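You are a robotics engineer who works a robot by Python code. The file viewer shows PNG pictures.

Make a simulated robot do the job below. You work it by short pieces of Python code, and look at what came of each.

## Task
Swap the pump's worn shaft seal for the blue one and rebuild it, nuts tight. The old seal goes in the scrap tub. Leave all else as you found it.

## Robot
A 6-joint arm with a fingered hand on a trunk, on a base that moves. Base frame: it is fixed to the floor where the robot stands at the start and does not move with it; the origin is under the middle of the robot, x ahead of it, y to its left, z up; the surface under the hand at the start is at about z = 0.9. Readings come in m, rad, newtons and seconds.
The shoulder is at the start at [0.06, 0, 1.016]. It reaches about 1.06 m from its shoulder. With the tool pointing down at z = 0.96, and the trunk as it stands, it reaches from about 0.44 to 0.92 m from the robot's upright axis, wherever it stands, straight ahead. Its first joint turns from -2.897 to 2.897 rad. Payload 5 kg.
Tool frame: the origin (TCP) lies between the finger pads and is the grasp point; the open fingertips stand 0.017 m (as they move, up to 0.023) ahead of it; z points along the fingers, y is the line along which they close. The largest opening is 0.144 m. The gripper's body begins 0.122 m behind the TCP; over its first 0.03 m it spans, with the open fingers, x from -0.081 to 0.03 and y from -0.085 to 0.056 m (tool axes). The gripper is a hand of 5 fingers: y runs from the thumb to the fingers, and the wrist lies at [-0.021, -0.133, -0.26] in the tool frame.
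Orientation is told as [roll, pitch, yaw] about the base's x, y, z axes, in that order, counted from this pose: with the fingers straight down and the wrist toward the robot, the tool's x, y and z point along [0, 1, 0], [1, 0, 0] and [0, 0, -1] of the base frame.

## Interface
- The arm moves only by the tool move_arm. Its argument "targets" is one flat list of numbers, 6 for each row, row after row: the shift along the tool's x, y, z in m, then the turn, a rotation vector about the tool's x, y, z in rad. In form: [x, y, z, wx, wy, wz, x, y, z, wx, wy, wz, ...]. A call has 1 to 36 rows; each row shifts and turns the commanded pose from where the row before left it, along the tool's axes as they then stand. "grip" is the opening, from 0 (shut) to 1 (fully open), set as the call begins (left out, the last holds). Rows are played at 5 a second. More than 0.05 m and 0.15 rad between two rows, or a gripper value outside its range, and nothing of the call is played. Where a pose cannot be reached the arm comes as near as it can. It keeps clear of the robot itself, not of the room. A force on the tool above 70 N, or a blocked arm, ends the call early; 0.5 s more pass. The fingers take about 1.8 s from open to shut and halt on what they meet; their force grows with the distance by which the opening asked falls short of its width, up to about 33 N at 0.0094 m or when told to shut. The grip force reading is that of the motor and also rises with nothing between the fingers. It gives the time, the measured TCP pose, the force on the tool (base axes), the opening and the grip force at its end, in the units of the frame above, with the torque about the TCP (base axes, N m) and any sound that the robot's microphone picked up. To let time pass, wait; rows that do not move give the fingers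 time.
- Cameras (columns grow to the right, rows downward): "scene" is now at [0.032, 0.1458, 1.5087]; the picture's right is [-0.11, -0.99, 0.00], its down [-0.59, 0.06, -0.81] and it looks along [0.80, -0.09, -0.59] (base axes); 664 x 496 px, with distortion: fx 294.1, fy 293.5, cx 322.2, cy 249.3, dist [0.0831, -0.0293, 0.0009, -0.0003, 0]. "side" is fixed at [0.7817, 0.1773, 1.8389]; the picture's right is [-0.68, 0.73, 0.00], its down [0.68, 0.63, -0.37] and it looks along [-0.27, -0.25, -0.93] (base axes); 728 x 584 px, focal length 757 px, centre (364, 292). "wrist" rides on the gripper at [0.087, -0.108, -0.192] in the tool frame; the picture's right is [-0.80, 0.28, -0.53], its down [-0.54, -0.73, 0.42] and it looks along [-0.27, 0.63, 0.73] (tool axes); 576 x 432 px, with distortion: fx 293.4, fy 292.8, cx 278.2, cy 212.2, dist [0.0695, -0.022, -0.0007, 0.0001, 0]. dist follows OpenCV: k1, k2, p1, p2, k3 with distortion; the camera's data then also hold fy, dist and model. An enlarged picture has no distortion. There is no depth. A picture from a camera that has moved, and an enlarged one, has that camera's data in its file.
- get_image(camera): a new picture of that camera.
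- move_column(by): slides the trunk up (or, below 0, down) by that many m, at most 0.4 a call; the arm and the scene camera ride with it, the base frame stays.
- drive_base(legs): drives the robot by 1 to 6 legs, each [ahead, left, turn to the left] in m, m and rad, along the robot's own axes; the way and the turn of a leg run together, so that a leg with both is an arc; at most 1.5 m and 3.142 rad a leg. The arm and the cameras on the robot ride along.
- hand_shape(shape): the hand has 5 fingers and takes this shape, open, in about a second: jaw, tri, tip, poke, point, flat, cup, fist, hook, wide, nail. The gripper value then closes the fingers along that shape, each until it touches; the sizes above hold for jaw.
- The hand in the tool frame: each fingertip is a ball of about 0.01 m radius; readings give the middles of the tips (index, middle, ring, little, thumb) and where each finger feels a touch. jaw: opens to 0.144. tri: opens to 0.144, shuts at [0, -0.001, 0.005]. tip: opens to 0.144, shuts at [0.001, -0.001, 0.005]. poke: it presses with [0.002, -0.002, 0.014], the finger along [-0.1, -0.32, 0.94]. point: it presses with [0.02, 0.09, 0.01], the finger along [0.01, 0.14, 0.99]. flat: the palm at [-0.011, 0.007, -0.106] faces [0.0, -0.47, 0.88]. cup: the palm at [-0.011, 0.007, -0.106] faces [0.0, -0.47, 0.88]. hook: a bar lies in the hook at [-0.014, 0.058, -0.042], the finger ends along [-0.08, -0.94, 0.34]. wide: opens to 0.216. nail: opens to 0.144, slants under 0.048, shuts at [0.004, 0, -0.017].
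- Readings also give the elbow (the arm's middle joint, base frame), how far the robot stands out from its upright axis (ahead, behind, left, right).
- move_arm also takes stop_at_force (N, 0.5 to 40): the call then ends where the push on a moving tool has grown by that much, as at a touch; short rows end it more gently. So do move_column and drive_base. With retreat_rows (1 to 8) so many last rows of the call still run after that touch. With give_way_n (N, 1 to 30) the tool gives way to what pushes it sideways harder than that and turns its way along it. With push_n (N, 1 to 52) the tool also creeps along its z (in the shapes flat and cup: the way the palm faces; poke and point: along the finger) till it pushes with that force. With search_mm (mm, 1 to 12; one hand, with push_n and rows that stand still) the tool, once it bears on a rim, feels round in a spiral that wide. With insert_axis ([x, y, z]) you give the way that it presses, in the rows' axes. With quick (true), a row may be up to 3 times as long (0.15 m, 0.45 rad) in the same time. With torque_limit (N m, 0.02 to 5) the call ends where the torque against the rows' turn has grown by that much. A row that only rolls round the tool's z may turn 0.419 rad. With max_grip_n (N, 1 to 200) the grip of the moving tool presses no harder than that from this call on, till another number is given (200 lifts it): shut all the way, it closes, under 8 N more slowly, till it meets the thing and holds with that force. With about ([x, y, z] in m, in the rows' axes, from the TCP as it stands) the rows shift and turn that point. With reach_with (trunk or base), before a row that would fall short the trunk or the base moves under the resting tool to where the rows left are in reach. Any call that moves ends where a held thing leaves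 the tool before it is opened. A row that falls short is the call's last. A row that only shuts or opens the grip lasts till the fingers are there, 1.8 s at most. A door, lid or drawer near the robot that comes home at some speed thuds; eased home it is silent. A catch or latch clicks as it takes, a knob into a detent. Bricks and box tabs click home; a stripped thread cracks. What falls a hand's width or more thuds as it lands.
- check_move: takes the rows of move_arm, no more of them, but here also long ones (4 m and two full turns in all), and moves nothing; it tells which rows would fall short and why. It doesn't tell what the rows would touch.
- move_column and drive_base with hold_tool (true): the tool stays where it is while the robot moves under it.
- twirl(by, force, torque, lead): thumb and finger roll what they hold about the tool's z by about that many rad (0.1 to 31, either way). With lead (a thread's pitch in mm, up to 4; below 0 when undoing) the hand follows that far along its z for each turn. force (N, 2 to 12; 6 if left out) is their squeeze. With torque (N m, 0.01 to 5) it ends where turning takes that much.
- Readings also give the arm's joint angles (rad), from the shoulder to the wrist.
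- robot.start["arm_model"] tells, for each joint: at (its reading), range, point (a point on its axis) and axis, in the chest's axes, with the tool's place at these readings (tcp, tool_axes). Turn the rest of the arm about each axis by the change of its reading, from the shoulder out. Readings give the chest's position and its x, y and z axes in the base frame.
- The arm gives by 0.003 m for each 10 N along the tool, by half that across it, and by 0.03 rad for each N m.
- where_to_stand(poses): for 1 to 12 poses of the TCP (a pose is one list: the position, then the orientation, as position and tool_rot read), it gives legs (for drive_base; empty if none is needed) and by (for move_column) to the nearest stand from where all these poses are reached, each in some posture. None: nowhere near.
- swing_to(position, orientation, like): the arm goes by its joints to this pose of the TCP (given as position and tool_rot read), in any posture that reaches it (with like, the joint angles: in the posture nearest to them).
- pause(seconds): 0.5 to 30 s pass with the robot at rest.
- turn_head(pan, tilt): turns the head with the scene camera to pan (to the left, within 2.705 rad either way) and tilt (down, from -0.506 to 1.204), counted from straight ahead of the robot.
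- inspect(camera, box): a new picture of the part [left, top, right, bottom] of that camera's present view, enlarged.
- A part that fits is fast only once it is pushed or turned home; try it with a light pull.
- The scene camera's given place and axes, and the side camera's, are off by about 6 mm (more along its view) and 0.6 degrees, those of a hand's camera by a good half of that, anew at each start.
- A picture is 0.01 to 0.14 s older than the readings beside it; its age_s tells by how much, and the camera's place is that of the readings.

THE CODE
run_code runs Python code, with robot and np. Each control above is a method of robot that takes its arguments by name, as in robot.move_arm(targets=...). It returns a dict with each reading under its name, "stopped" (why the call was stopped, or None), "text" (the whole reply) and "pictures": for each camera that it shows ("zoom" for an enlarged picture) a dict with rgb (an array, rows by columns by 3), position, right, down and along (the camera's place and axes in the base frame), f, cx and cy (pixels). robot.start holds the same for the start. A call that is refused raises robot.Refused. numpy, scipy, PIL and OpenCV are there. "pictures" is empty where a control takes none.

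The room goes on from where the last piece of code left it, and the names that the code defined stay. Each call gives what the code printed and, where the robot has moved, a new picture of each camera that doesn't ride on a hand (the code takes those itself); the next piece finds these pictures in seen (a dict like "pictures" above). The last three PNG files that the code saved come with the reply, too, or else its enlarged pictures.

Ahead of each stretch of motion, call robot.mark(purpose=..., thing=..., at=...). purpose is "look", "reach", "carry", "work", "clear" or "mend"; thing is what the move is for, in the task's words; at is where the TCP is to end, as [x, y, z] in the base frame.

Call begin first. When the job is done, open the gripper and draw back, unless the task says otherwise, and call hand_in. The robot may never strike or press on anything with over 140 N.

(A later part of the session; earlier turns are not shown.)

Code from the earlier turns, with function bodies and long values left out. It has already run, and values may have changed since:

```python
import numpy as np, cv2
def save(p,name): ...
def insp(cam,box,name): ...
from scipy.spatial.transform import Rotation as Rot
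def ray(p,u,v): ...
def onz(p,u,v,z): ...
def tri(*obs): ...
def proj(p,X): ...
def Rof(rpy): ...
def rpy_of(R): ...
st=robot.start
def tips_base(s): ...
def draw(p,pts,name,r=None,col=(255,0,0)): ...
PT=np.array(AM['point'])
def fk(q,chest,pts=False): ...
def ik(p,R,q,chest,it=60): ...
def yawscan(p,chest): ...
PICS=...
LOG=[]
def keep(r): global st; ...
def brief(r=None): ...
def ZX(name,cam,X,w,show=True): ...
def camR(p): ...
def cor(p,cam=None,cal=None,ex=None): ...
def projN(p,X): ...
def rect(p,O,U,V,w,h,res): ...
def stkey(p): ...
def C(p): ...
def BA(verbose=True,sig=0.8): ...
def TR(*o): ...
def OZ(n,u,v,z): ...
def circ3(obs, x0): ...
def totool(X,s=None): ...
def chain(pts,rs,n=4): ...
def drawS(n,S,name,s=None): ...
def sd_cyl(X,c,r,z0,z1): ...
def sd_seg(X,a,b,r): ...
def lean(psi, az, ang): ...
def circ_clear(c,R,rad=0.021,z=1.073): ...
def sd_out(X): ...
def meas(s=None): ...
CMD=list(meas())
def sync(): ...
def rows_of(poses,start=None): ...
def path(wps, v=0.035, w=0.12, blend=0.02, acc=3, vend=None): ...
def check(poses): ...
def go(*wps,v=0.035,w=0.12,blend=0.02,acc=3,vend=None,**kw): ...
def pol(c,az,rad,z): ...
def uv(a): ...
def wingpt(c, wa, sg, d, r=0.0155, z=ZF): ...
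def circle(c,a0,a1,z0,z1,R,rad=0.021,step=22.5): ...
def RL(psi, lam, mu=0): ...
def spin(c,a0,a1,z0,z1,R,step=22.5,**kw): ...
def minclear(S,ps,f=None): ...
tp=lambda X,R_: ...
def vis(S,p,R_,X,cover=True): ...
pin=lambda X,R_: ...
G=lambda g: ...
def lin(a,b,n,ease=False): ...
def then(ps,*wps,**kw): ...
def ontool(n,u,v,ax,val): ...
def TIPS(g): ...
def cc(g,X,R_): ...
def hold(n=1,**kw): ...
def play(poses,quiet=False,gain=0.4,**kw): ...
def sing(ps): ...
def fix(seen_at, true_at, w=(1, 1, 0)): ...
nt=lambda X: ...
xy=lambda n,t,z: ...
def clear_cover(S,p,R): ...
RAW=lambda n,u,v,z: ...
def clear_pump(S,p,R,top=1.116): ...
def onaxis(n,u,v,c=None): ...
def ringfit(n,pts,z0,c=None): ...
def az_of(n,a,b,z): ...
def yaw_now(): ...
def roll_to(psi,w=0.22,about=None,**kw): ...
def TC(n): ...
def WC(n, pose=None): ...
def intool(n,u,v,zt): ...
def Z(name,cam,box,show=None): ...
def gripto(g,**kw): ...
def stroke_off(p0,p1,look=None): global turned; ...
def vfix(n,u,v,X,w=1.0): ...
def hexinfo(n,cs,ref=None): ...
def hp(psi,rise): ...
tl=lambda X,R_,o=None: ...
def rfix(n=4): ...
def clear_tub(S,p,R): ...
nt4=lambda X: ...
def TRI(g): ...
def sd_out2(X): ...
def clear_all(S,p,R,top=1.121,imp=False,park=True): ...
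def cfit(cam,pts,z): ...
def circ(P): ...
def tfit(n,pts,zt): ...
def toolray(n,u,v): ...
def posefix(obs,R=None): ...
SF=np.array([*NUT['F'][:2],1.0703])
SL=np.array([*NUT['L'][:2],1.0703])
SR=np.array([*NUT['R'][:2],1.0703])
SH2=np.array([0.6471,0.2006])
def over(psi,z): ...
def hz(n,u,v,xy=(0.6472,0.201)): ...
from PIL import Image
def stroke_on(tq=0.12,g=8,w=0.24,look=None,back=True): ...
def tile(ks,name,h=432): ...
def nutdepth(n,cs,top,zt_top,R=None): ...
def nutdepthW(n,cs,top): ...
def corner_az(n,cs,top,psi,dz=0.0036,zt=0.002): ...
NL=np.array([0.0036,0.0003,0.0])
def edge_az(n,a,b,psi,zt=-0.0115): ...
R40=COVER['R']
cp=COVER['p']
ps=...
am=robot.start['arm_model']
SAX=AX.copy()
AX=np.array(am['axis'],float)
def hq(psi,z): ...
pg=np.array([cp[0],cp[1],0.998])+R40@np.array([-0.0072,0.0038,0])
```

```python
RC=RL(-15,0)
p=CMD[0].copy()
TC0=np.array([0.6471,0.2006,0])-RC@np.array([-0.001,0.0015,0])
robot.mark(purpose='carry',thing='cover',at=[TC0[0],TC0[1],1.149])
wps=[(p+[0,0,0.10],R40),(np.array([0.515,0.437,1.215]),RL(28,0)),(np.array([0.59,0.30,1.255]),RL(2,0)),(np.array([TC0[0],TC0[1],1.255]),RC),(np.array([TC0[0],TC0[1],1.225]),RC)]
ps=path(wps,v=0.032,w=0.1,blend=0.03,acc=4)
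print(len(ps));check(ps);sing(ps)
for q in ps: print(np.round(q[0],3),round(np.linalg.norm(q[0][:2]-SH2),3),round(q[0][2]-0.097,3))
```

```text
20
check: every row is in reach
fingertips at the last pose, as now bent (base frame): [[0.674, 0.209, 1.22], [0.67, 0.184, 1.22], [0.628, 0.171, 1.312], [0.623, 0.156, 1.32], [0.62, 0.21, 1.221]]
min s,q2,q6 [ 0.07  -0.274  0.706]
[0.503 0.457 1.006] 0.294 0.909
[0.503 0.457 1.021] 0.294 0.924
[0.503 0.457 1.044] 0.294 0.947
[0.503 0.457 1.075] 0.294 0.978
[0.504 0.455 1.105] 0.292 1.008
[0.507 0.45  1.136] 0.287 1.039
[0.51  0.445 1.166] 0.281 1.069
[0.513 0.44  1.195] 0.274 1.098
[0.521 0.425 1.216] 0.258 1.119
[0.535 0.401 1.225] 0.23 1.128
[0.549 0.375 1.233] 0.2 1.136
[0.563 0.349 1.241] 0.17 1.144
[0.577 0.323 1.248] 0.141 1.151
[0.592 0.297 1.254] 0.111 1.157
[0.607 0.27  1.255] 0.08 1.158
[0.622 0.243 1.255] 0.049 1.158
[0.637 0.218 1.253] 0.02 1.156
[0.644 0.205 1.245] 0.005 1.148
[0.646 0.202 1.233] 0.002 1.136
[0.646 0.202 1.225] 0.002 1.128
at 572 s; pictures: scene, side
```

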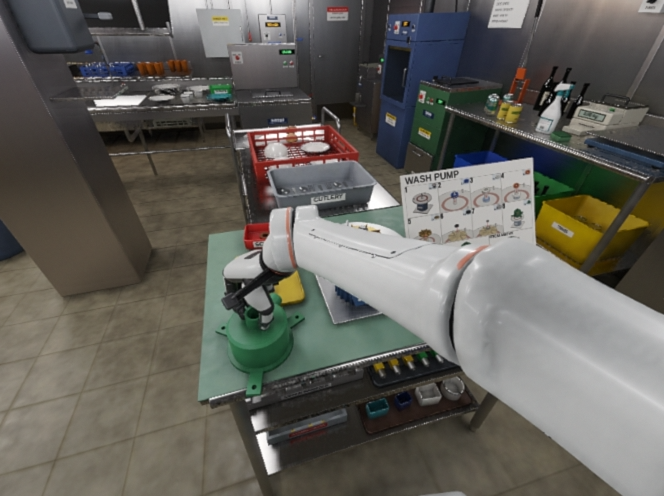

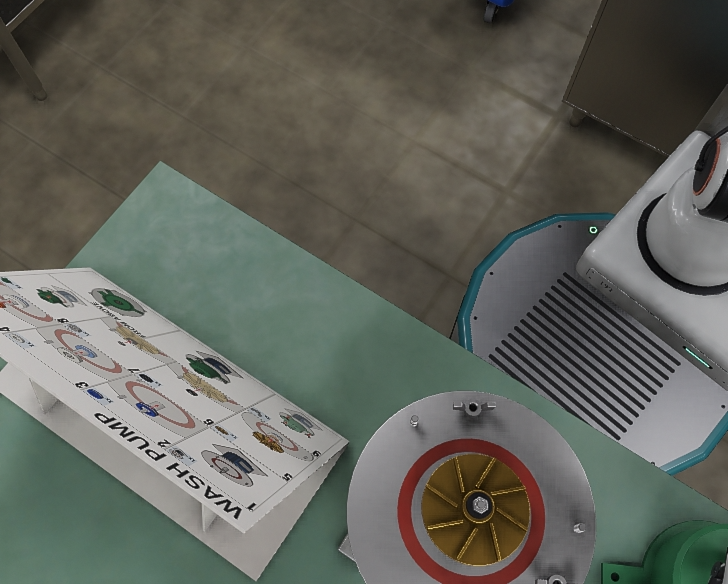

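```python
wps[-1]=(np.array([TC0[0],TC0[1],1.20]),RC)
ps=path(wps,v=0.032,w=0.1,blend=0.03,acc=4)
play(ps,gain=0)
ZX('k4s','scene',np.array([0.6474,0.2006,1.09]),130)
Z('k4','wrist',[0,0,576,432]);Image.fromarray(PICS['k4']['rgb']).save('k4.png')
```

```text
t 576.2 pos [0.6462 0.2024 1.1992] rpy [  0.1   0.1 -14.9] F [-0.1, 0.2, -3.8] T [0.02, 0.0, 0.01] gap 0.0347 gf 25.2 stop None
   off mm [ 0.3  0.4 -0.8] deg [0.14 0.08 0.1 ]
    touch: [[0.0082, 0.0211, 0.0051], [-0.0104, 0.0223, 0.0058], -, -, [0.0, -0.0189, 0.0045]]
at 576 s; pictures: scene, side, k4s.png, k4.png
```

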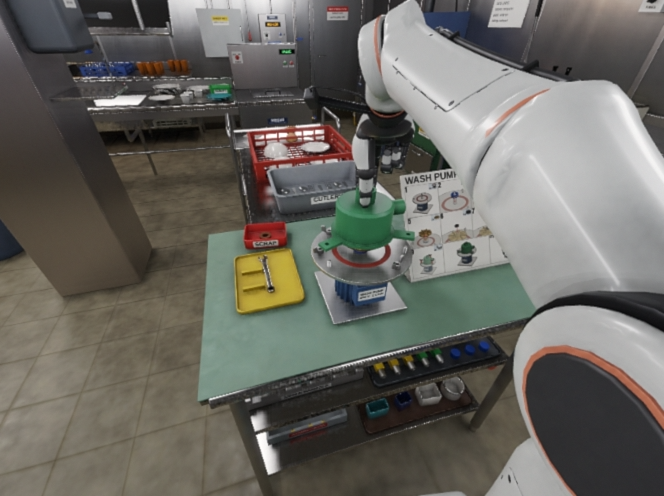

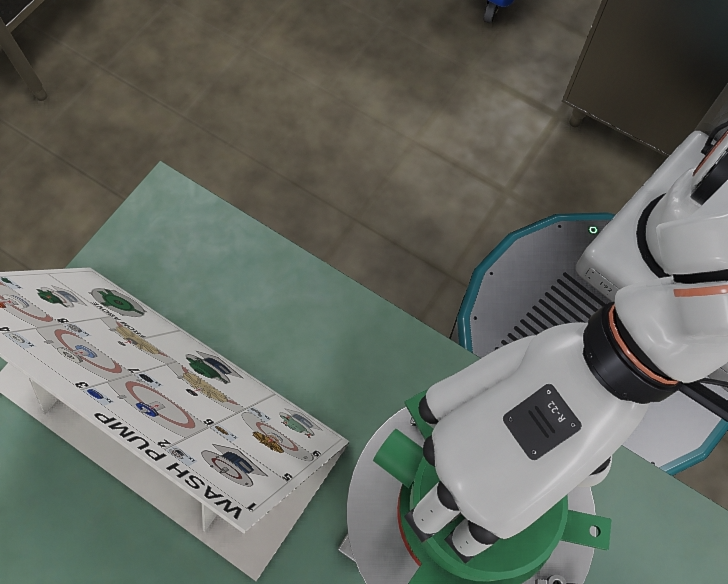

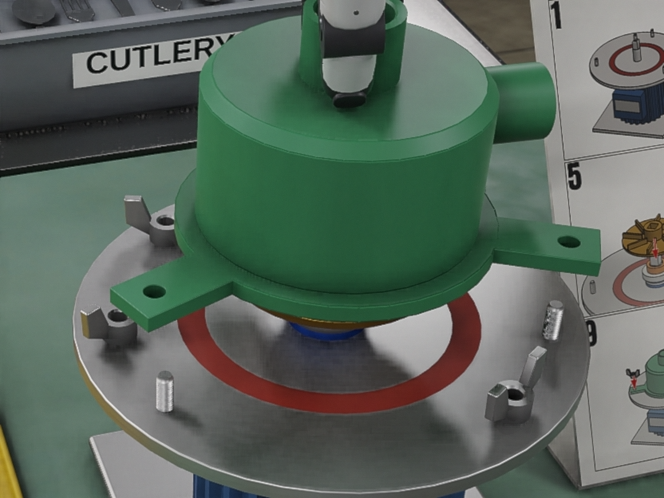

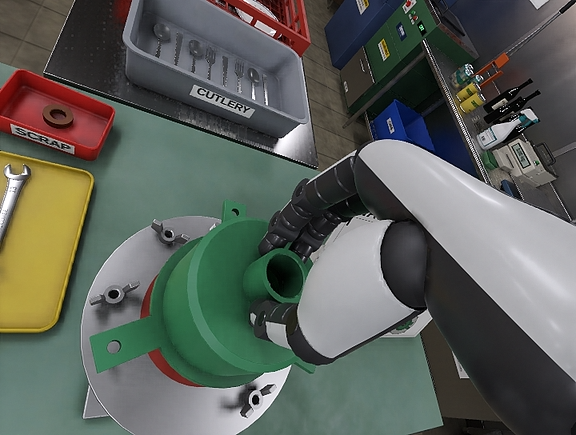

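```python
zl=1.2-1.149+1.0587
def cut(n,cam,X,w):
    ZX(n,cam,np.array(X),w,show=False);return n
ks=[cut('kLw','wrist',[*SL[:2],zl],60),cut('kFw','wrist',[*SF[:2],zl],60),cut('kLs','scene',[*SL[:2],1.09],50),cut('kRs','scene',[*SR[:2],1.09],50)]
def tile2(ks,name):
    ims=[]
    for k in ks:
        im=np.zeros((500,664,3),np.uint8);a=PICS[k]['rgb'][:500,:664];im[:a.shape[0],:a.shape[1]]=a;ims.append(im)
    if len(ims)%2: ims.append(np.zeros_like(ims[0]))
    Image.fromarray(np.vstack([np.hstack(ims[i:i+2]) for i in range(0,len(ims),2)])).save(name)
tile2(ks,'t1.png')
ks=[cut('kLd','side',[*SL[:2],1.1],100),cut('kTw','wrist',[0.6471,0.2006,1.212],96)]
tile2(ks,'t2.png')
```

```text
at 576 s; pictures: t1.png, t2.png
```

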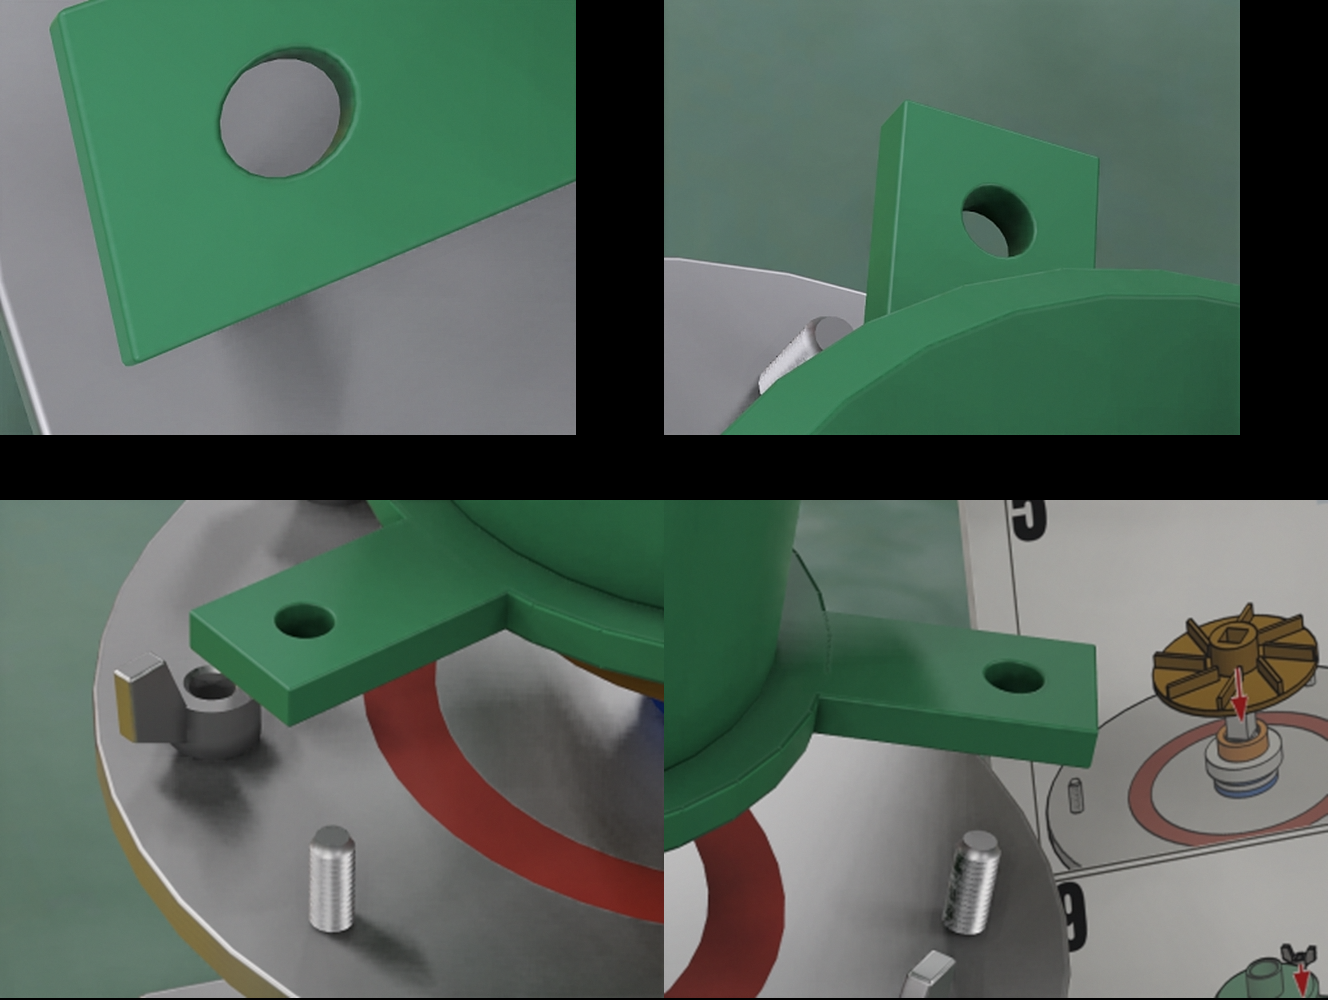

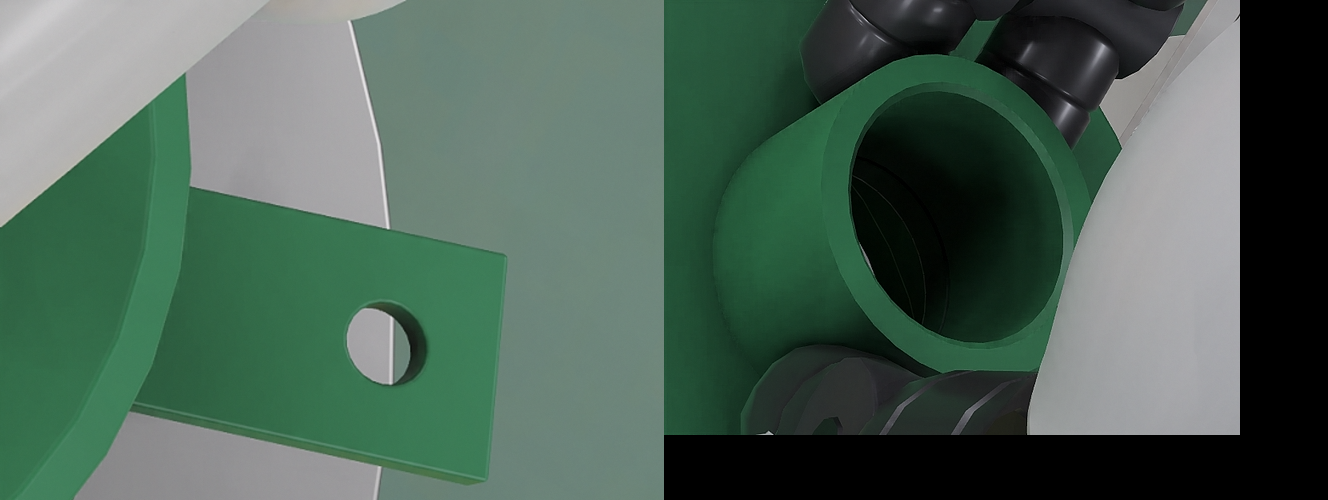

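```python
from scipy.optimize import least_squares
PC0=np.array([0.6469,0.2005,1.0587])
HOLE={'L':np.r_[SL[:2],1.0587]-PC0,'F':np.r_[SF[:2],1.0587]-PC0,'R':np.r_[SR[:2],1.0587]-PC0,'T':np.array([0,0,0.1023])}
STUD={'L':SL,'F':SF,'R':SR}
def wray(n,u,v):
    a=OZ(n,u,v,1.0);b=OZ(n,u,v,1.1);d=b-a;return a,d/np.linalg.norm(d)
def rayerr(a,d,X): return (X-a)-d*np.dot(X-a,d)
def fitcover(obs,studs,zl):
    rays=[]
    for n,u,v,k in obs:
        if PICS[n]['cam']=='wrist':
            a,d=toolray(n,u,v);rays.append((CMD[0]+CMD[1]@a,CMD[1]@d,k,'w',0))
        else:
            a,d=wray(n,u,v)
            for n2,u2,v2,k2 in studs:
                if n2==n: 
                    a2,d2=wray(n2,u2,v2);e=rayerr(a2,d2,STUD[k2]);a=a+e;print(n,'stud corr',np.round(e*1e3,2))
            rays.append((a,d,k,PICS[n]['cam'][:2],0))
    for n,u,v,k in studs:
        if PICS[n]['cam']=='wrist':
            a,d=toolray(n,u,v);rays.append((CMD[0]+CMD[1]@a,CMD[1]@d,k,'w',1))
    def f(x):
        Rm=Rot.from_rotvec(x[3:6]).as_matrix();o=[]
        for a,d,k,c,isst in rays:
            X=STUD[k] if isst else np.r_[PC0[:2],zl]+x[:3]+Rm@HOLE[k]
            o.append(rayerr(a+(x[6:9] if c=='w' else 0),d,X)/(0.0003 if c!='si' else 0.001))
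        o.append(x[6:9]/0.0013);o.append(x[3:5]/0.02)
        return np.concatenate(o)
    s=least_squares(f,np.zeros(9),x_scale=1e-3);x=s.x;Rm=Rot.from_rotvec(x[3:6]).as_matrix()
    print('shift mm',np.round(x[:3]*1e3,2),'rot deg',np.round(np.degrees(x[3:6]),2),'tool off',np.round(x[6:]*1e3,2),'cost',round(s.cost,2))
    for k in 'LFR': print(k,np.round((np.r_[PC0[:2],zl]+x[:3]+Rm@HOLE[k]-STUD[k])*1e3,2))
    return x
x=fitcover([('kLw',288,112,'L'),('kFw',335,221,'F'),('kLs',304,120,'L'),('kRs',350,177,'R'),('kLd',386,343,'L'),('kTw',297,215,'T')],[('kLs',333,335,'L'),('kRs',316,340,'R'),('kFw',170,334,'F')],zl)
```

```text
kLs stud corr [-0.52  0.19 -0.66]
kRs stud corr [-0.28 -0.26 -0.21]
shift mm [-0.59  0.92  1.96] rot deg [ 0.52 -0.16 -3.62] tool off [-1.42  1.12  0.97] cost 7.69
L [ 5.05  4.57 42.01]
F [ 0.3  -5.66 41.78]
R [-6.98  2.92 40.36]
at 576 s; pictures: none, as the robot has not moved
```

```python
def movecover(x,z):
    cen=np.r_[PC0[:2]+x[:2],CMD[0][2]]
    Rz=Rot.from_rotvec([0,0,-x[5]]).as_matrix()
    p=cen+Rz@(CMD[0]-cen)-np.r_[x[:2],0];p[2]=z
    return p,Rz@CMD[1]
pn,Rn=movecover(x,1.170)
play(path([(np.r_[pn[:2],1.185],Rn),(pn,Rn)],v=0.012,w=0.05),gain=0,stop_at_force=3)
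zl=CMD[0][2]-1.149+1.0587
ks=[cut('kLw','wrist',[*SL[:2],zl],60),cut('kFw','wrist',[*SF[:2],zl],60),cut('kLs','scene',[*SL[:2],1.075],40),cut('kRs','scene',[*SR[:2],1.075],40)]
tile2(ks,'t1.png')
ks=[cut('kLd','side',[*SL[:2],zl],100),cut('kRd','side',[*SR[:2],zl],100)]
tile2(ks,'t2.png')
```

```text
t 578.1 pos [0.6465 0.2009 1.1703] rpy [ -0.1   0.  -11.2] F [0.3, 0.0, -4.4] T [0.08, 0.01, 0.0] gap 0.0339 gf 24.8 stop None
   off mm [ 0.  -0.1  0.3] deg [-0.06  0.01  0.21]
    touch: [[0.0076, 0.0215, 0.0059], [-0.0096, 0.0213, 0.0048], -, -, [0.0002, -0.0187, 0.0035]]
at 578 s; pictures: scene, side, t1.png, t2.png
```

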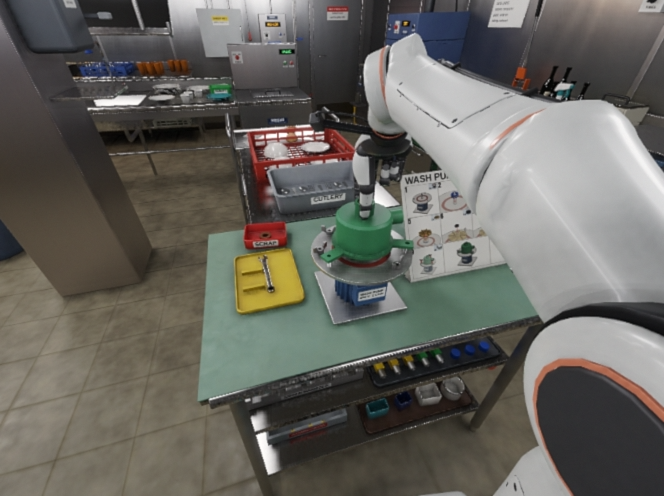

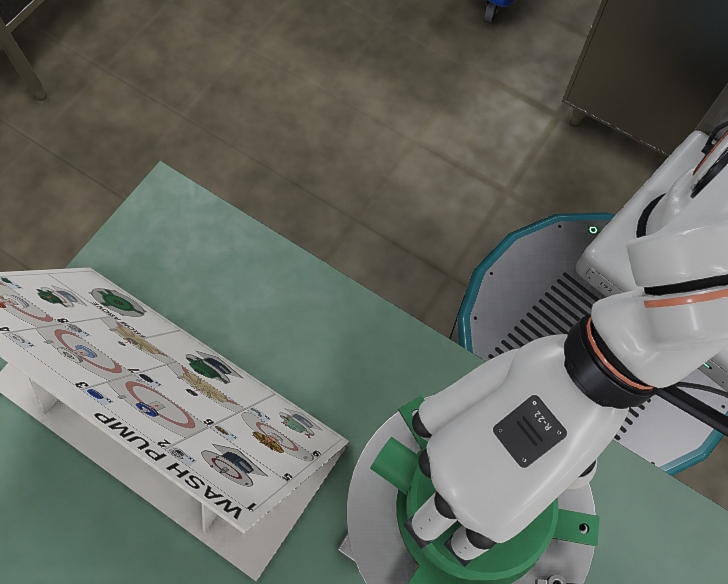

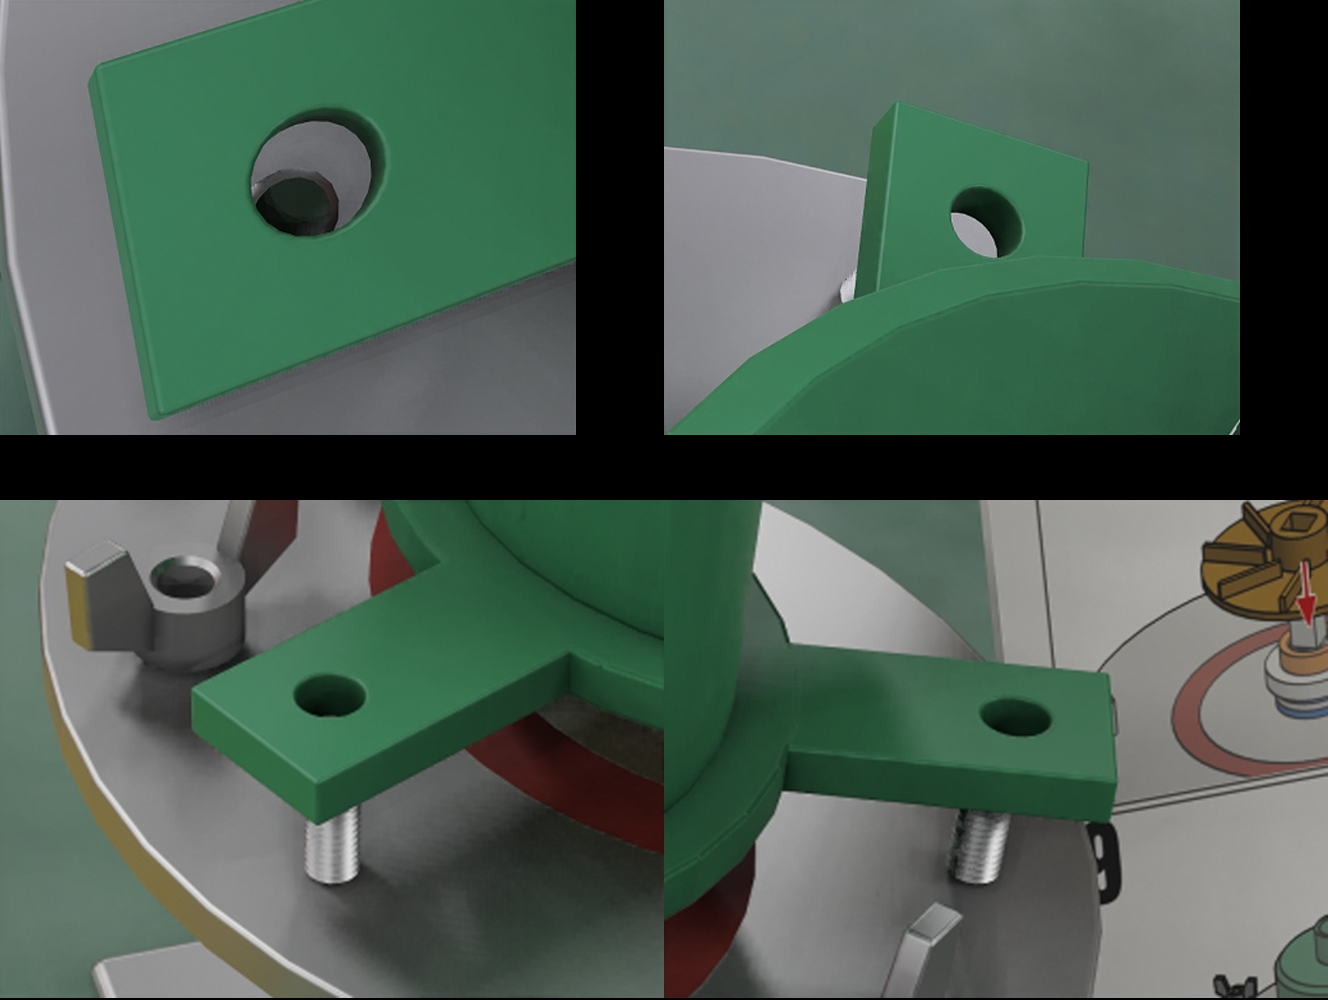

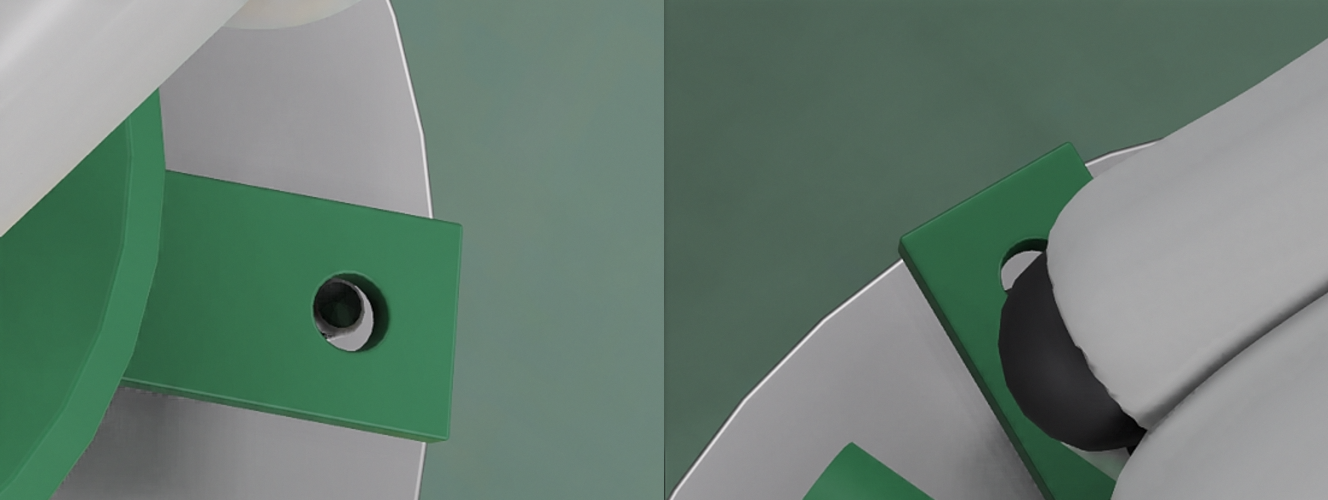

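```python
STUD['Lb']=np.r_[SL[:2],1.052];STUD['Rb']=np.r_[SR[:2],1.052]
x=fitcover([('kLw',319,172,'L'),('kFw',323,222,'F'),('kLs',330,195,'L'),('kRs',352,217,'R'),('kLd',352,311,'L')],[('kLs',332,371,'Lb'),('kRs',310,370,'Rb'),('kLw',298,201,'L'),('kLd',338,304,'L')],zl)
```

```text
kLs stud corr [0.15 0.09 0.17]
kRs stud corr [0.15 0.1  0.13]
kLd stud corr [-1.04 -0.01  0.26]
shift mm [-0.97 -1.29  2.37] rot deg [-0.3   1.15 -1.64] tool off [-1.82  0.96  0.27] cost 5.25
L [ 1.57  0.42 12.5 ]
F [-0.53 -4.27  9.59]
R [-3.87 -0.43 12.91]
at 578 s; pictures: none, as the robot has not moved
```

```python
cut('kTw','wrist',[0.6471,0.2006,1.182],96)
cut('kRs2','scene',[*SR[:2],1.07],24);cut('kLs2','scene',[*SL[:2],1.07],24)
tile2(['kTw','kFw','kLs2','kRs2'],'t1.png')
print(intool('kLw',319,172,0.0885),intool('kFw',323,222,0.0885))
```

```text
[ 0.0736 -0.0729  0.0885] [0.0325 0.0996 0.0885]
at 578 s; pictures: t1.png
```

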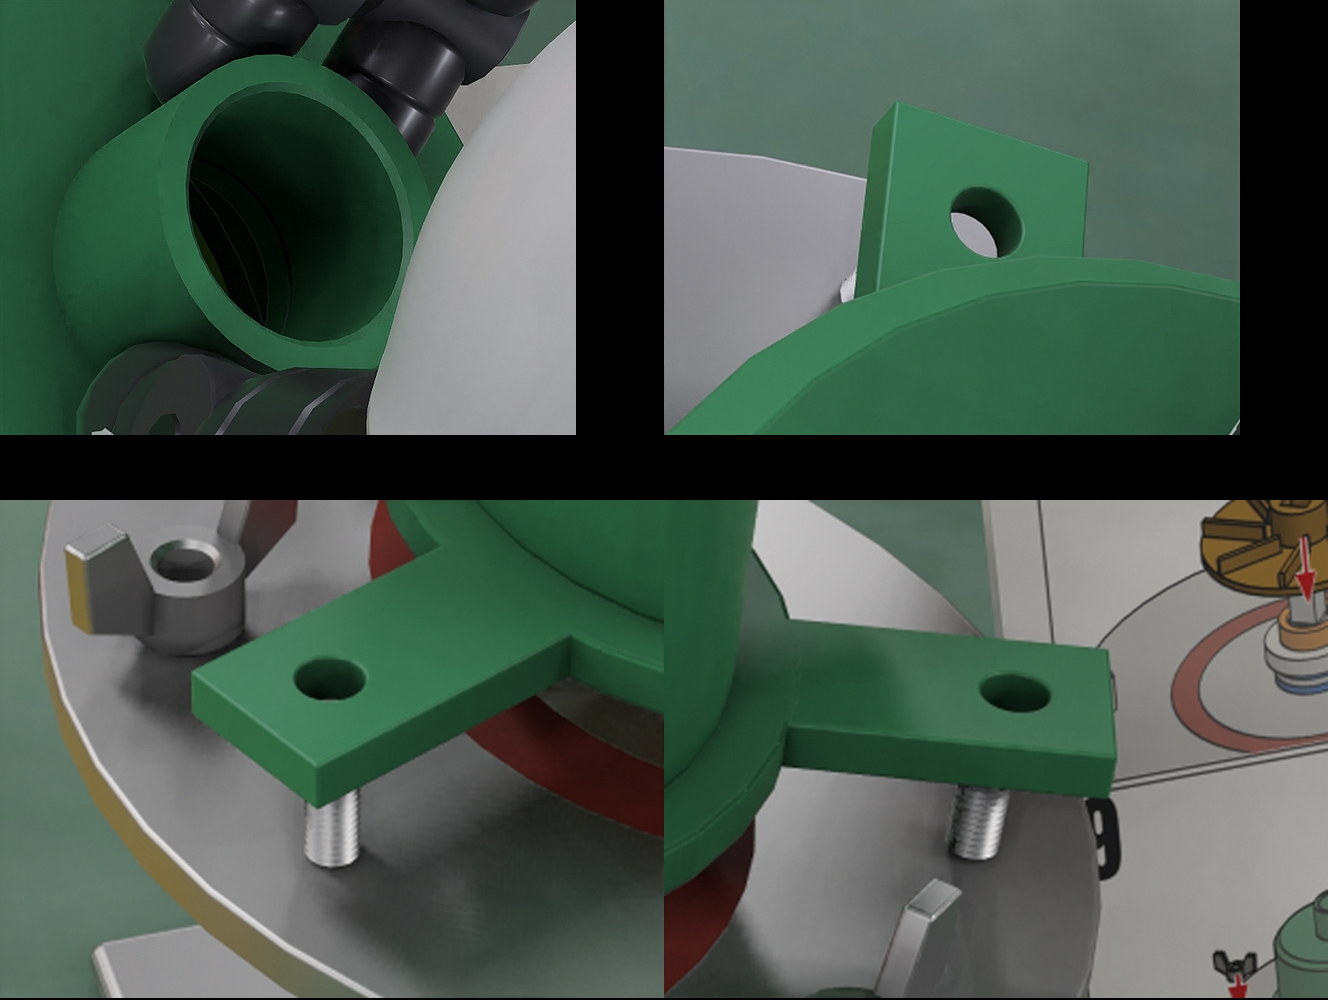

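```python
x=fitcover([('kLw',319,172,'L'),('kFw',323,222,'F'),('kLs',330,195,'L'),('kRs',352,217,'R'),('kLd',352,311,'L'),('kTw',300,215,'T')],[('kLs',332,371,'Lb'),('kRs',310,370,'Rb'),('kLw',298,201,'L'),('kLd',338,304,'L')],zl)
Z('k5','wrist',[0,0,576,432])
im=np.hstack([PICS[k]['rgb'][180:400,80:330] for k in ('k3','k4','k5')])
Image.fromarray(im).resize((1500,440),Image.LANCZOS).save('t1.png')
```

```text
kLs stud corr [0.15 0.09 0.17]
kRs stud corr [0.15 0.1  0.13]
kLd stud corr [-1.04 -0.01  0.26]
shift mm [-0.9  -1.29  2.98] rot deg [-0.23  0.15 -1.66] tool off [-2.02  1.12  3.13] cost 8.91
L [ 1.67  0.44 12.18]
F [-0.43 -4.31 12.06]
R [-3.85 -0.42 12.87]
at 578 s; pictures: t1.png
```

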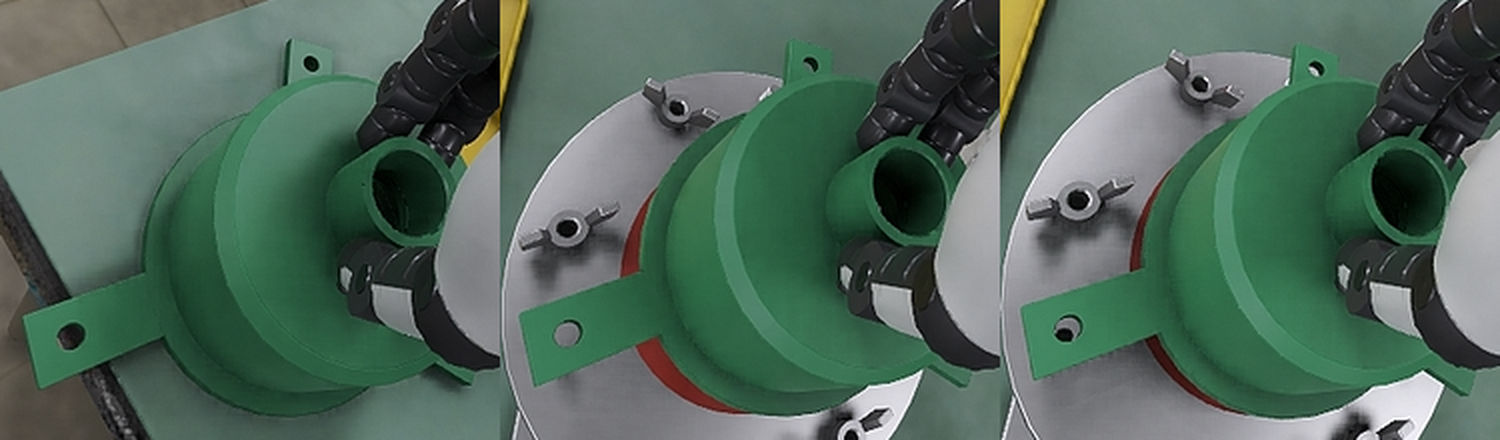

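```python
pn,Rn=movecover(x,1.1665)
play([(np.r_[pn[:2],1.168],Rn),(pn,Rn)],gain=0,stop_at_force=3)
zl=CMD[0][2]-1.149+1.0587
ks=[cut('kLw','wrist',[*SL[:2],zl],60),cut('kFw','wrist',[*SF[:2],zl],60),cut('kLs','scene',[*SL[:2],1.07],40),cut('kRs','scene',[*SR[:2],1.07],40)]
tile2(ks,'t1.png')
ks=[cut('kLd','side',[*SL[:2],zl],100),cut('kTw','wrist',[0.6471,0.2006,1.179],96)]
tile2(ks,'t2.png')
```

```text
t 579.0 pos [0.648  0.2027 1.1664] rpy [ 0.   0.1 -9.8] F [-0.5, 0.1, -4.3] T [-0.02, -0.03, 0.02] gap 0.0338 gf 24.9 stop None
   off mm [ 0.7  0.4 -0.1] deg [ 0.02  0.11 -0.08]
    touch: [[0.0078, 0.0206, 0.0059], [-0.0098, 0.0211, 0.0047], -, -, [0.0004, -0.019, 0.0039]]
at 579 s; pictures: scene, side, t1.png, t2.png
```

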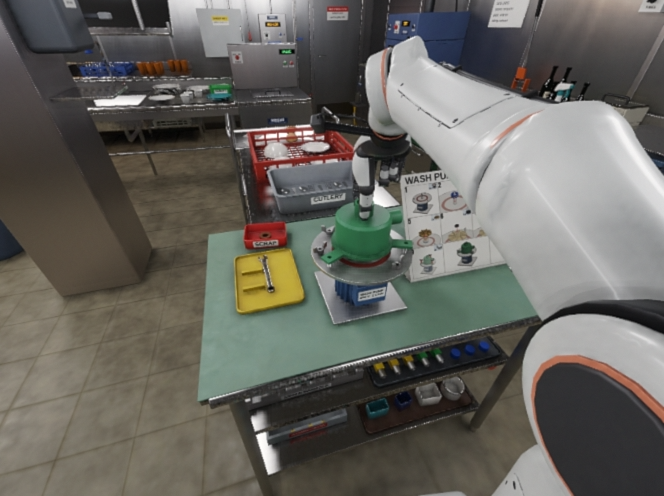

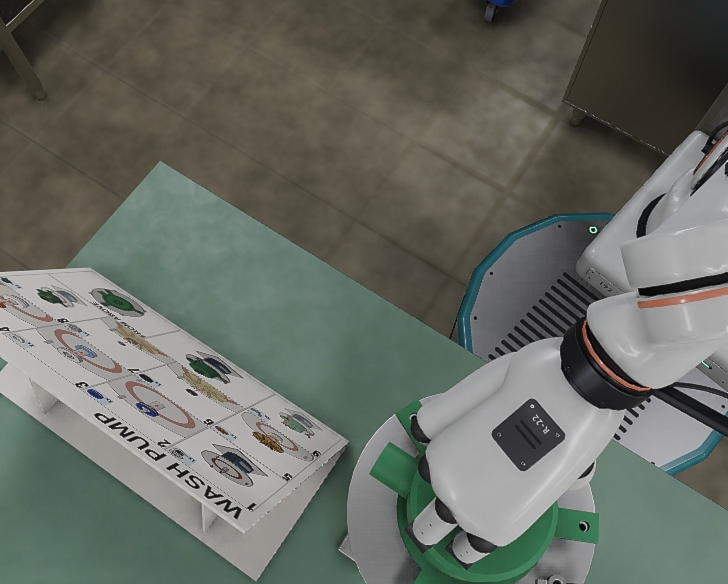

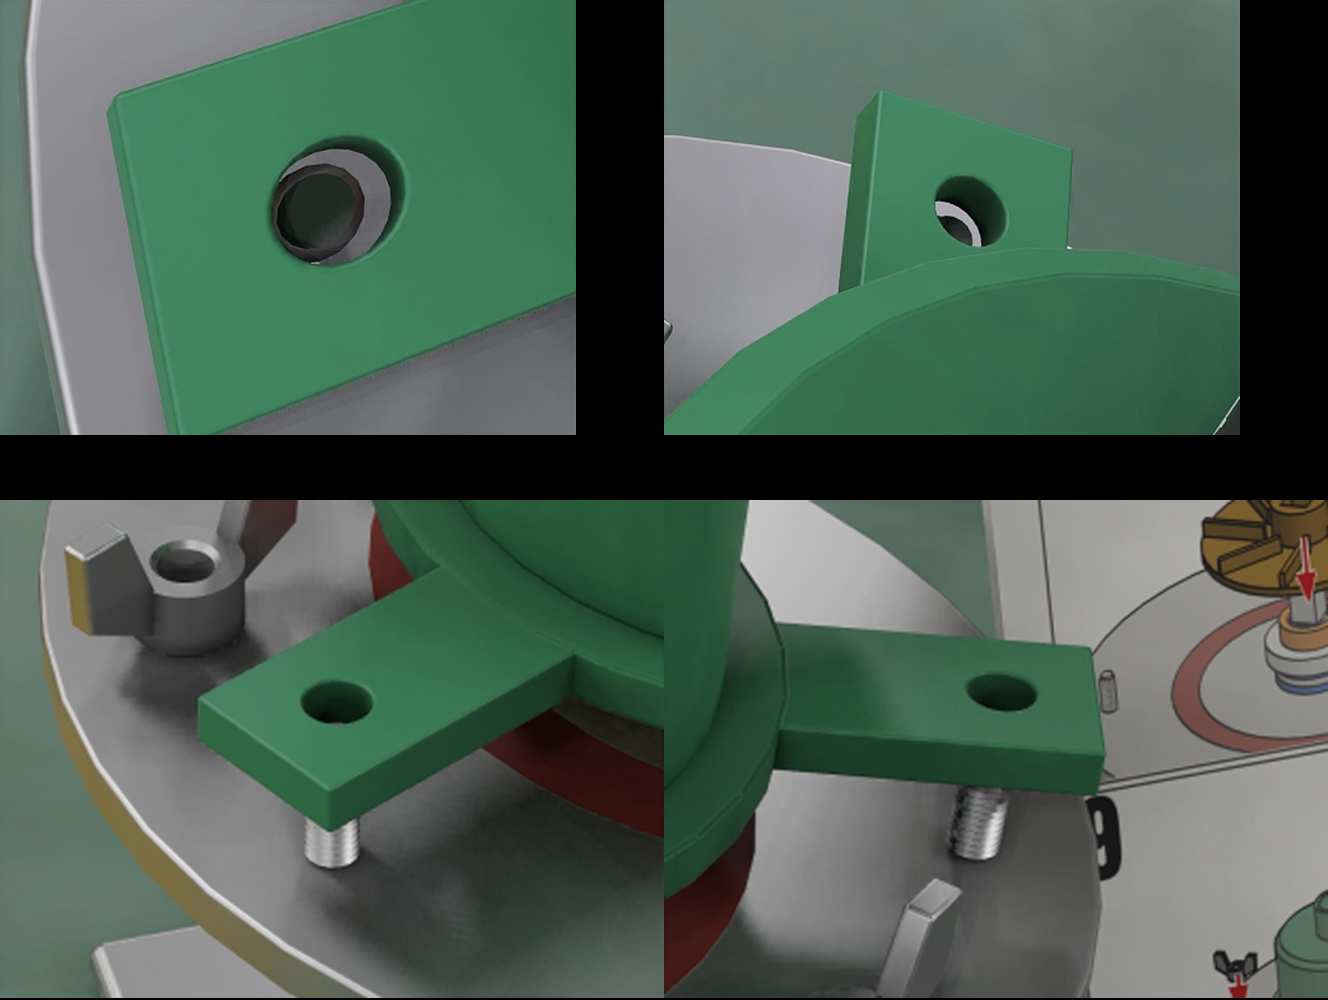

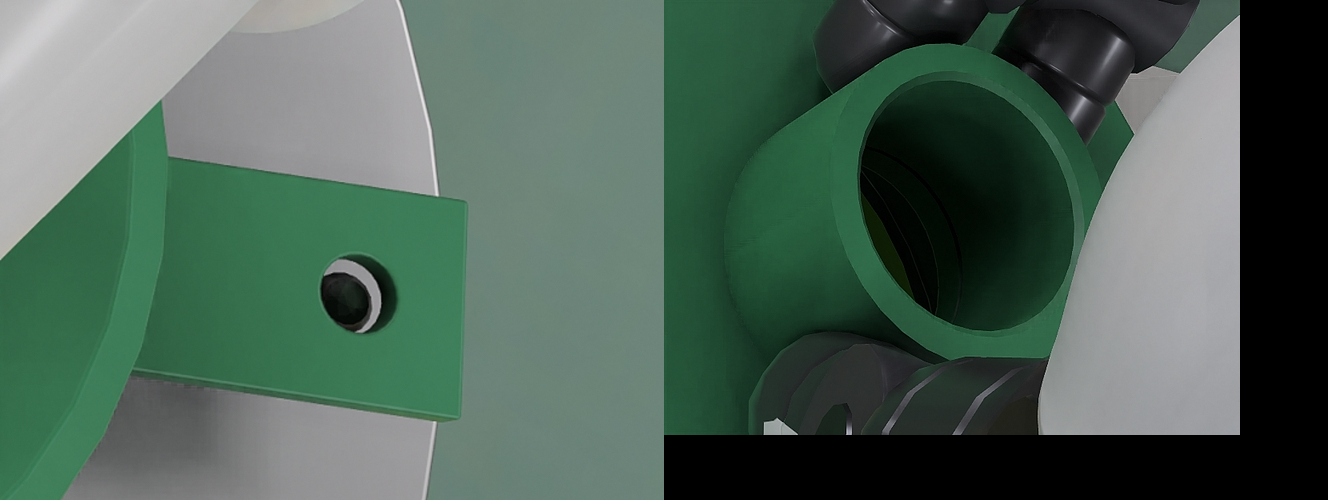

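```python
x=fitcover([('kLw',339,201,'L'),('kFw',307,211,'F'),('kLs',337,202,'L'),('kRs',337,192,'R'),('kLd',359,293,'L'),('kTw',308,204,'T')],[('kLs',332,353,'Lb'),('kRs',310,346,'Rb'),('kLw',319,209,'L'),('kLd',346,299,'L')],zl)
err=max(np.linalg.norm((x[:3]+Rot.from_rotvec(x[3:6]).as_matrix()@HOLE[k]-HOLE[k])[:2]) for k in 'LFR');print(err)
if err<0.002:
    pn,Rn=movecover(x*0.7,1.1655)
    ps=[(np.r_[pn[:2],z],Rn) for z in (1.1652,1.1635,1.1615,1.159,1.156,1.153,1.150,1.1475,1.1455,1.144)]
    play(ps,gain=0,stop_at_force=5.5)
    print(CMD[0])
    ZX('k6s','scene',np.array([0.6474,0.2006,1.08]),130)
```

```text
kLs stud corr [-0.03  0.11 -0.05]
kRs stud corr [0.17 0.1  0.15]
kLd stud corr [-0.81  0.02  0.2 ]
shift mm [ 0.76 -0.06  3.03] rot deg [-0.13  0.2   0.41] tool off [-1.05  0.93  2.89] cost 4.49
L [ 0.14 -0.49  8.93]
F [0.63 0.68 8.53]
R [ 1.48 -0.25  9.26]
0.0015019834119853967
t 581.7 pos [0.646  0.2025 1.1481] rpy [-0.1 -0.2 -9.9] F [0.4, -0.9, -3.0] T [0.01, -0.07, -0.05] gap 0.0338 gf 25.2 stop stopped in row 10: the force on the tool changed by as much as was asked; the commanded pose now lies on the row's line, as far along as the tool got
   off mm [-0.8  0.2  4.1] deg [-0.09 -0.16  0.15]
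    touch: [[0.0092, 0.0197, 0.0058], [-0.0113, 0.0207, 0.0047], -, -, [-0.0014, -0.0192, 0.0038]]
[0.6468 0.2023 1.1481]
at 582 s; pictures: scene, side, k6s.png
```

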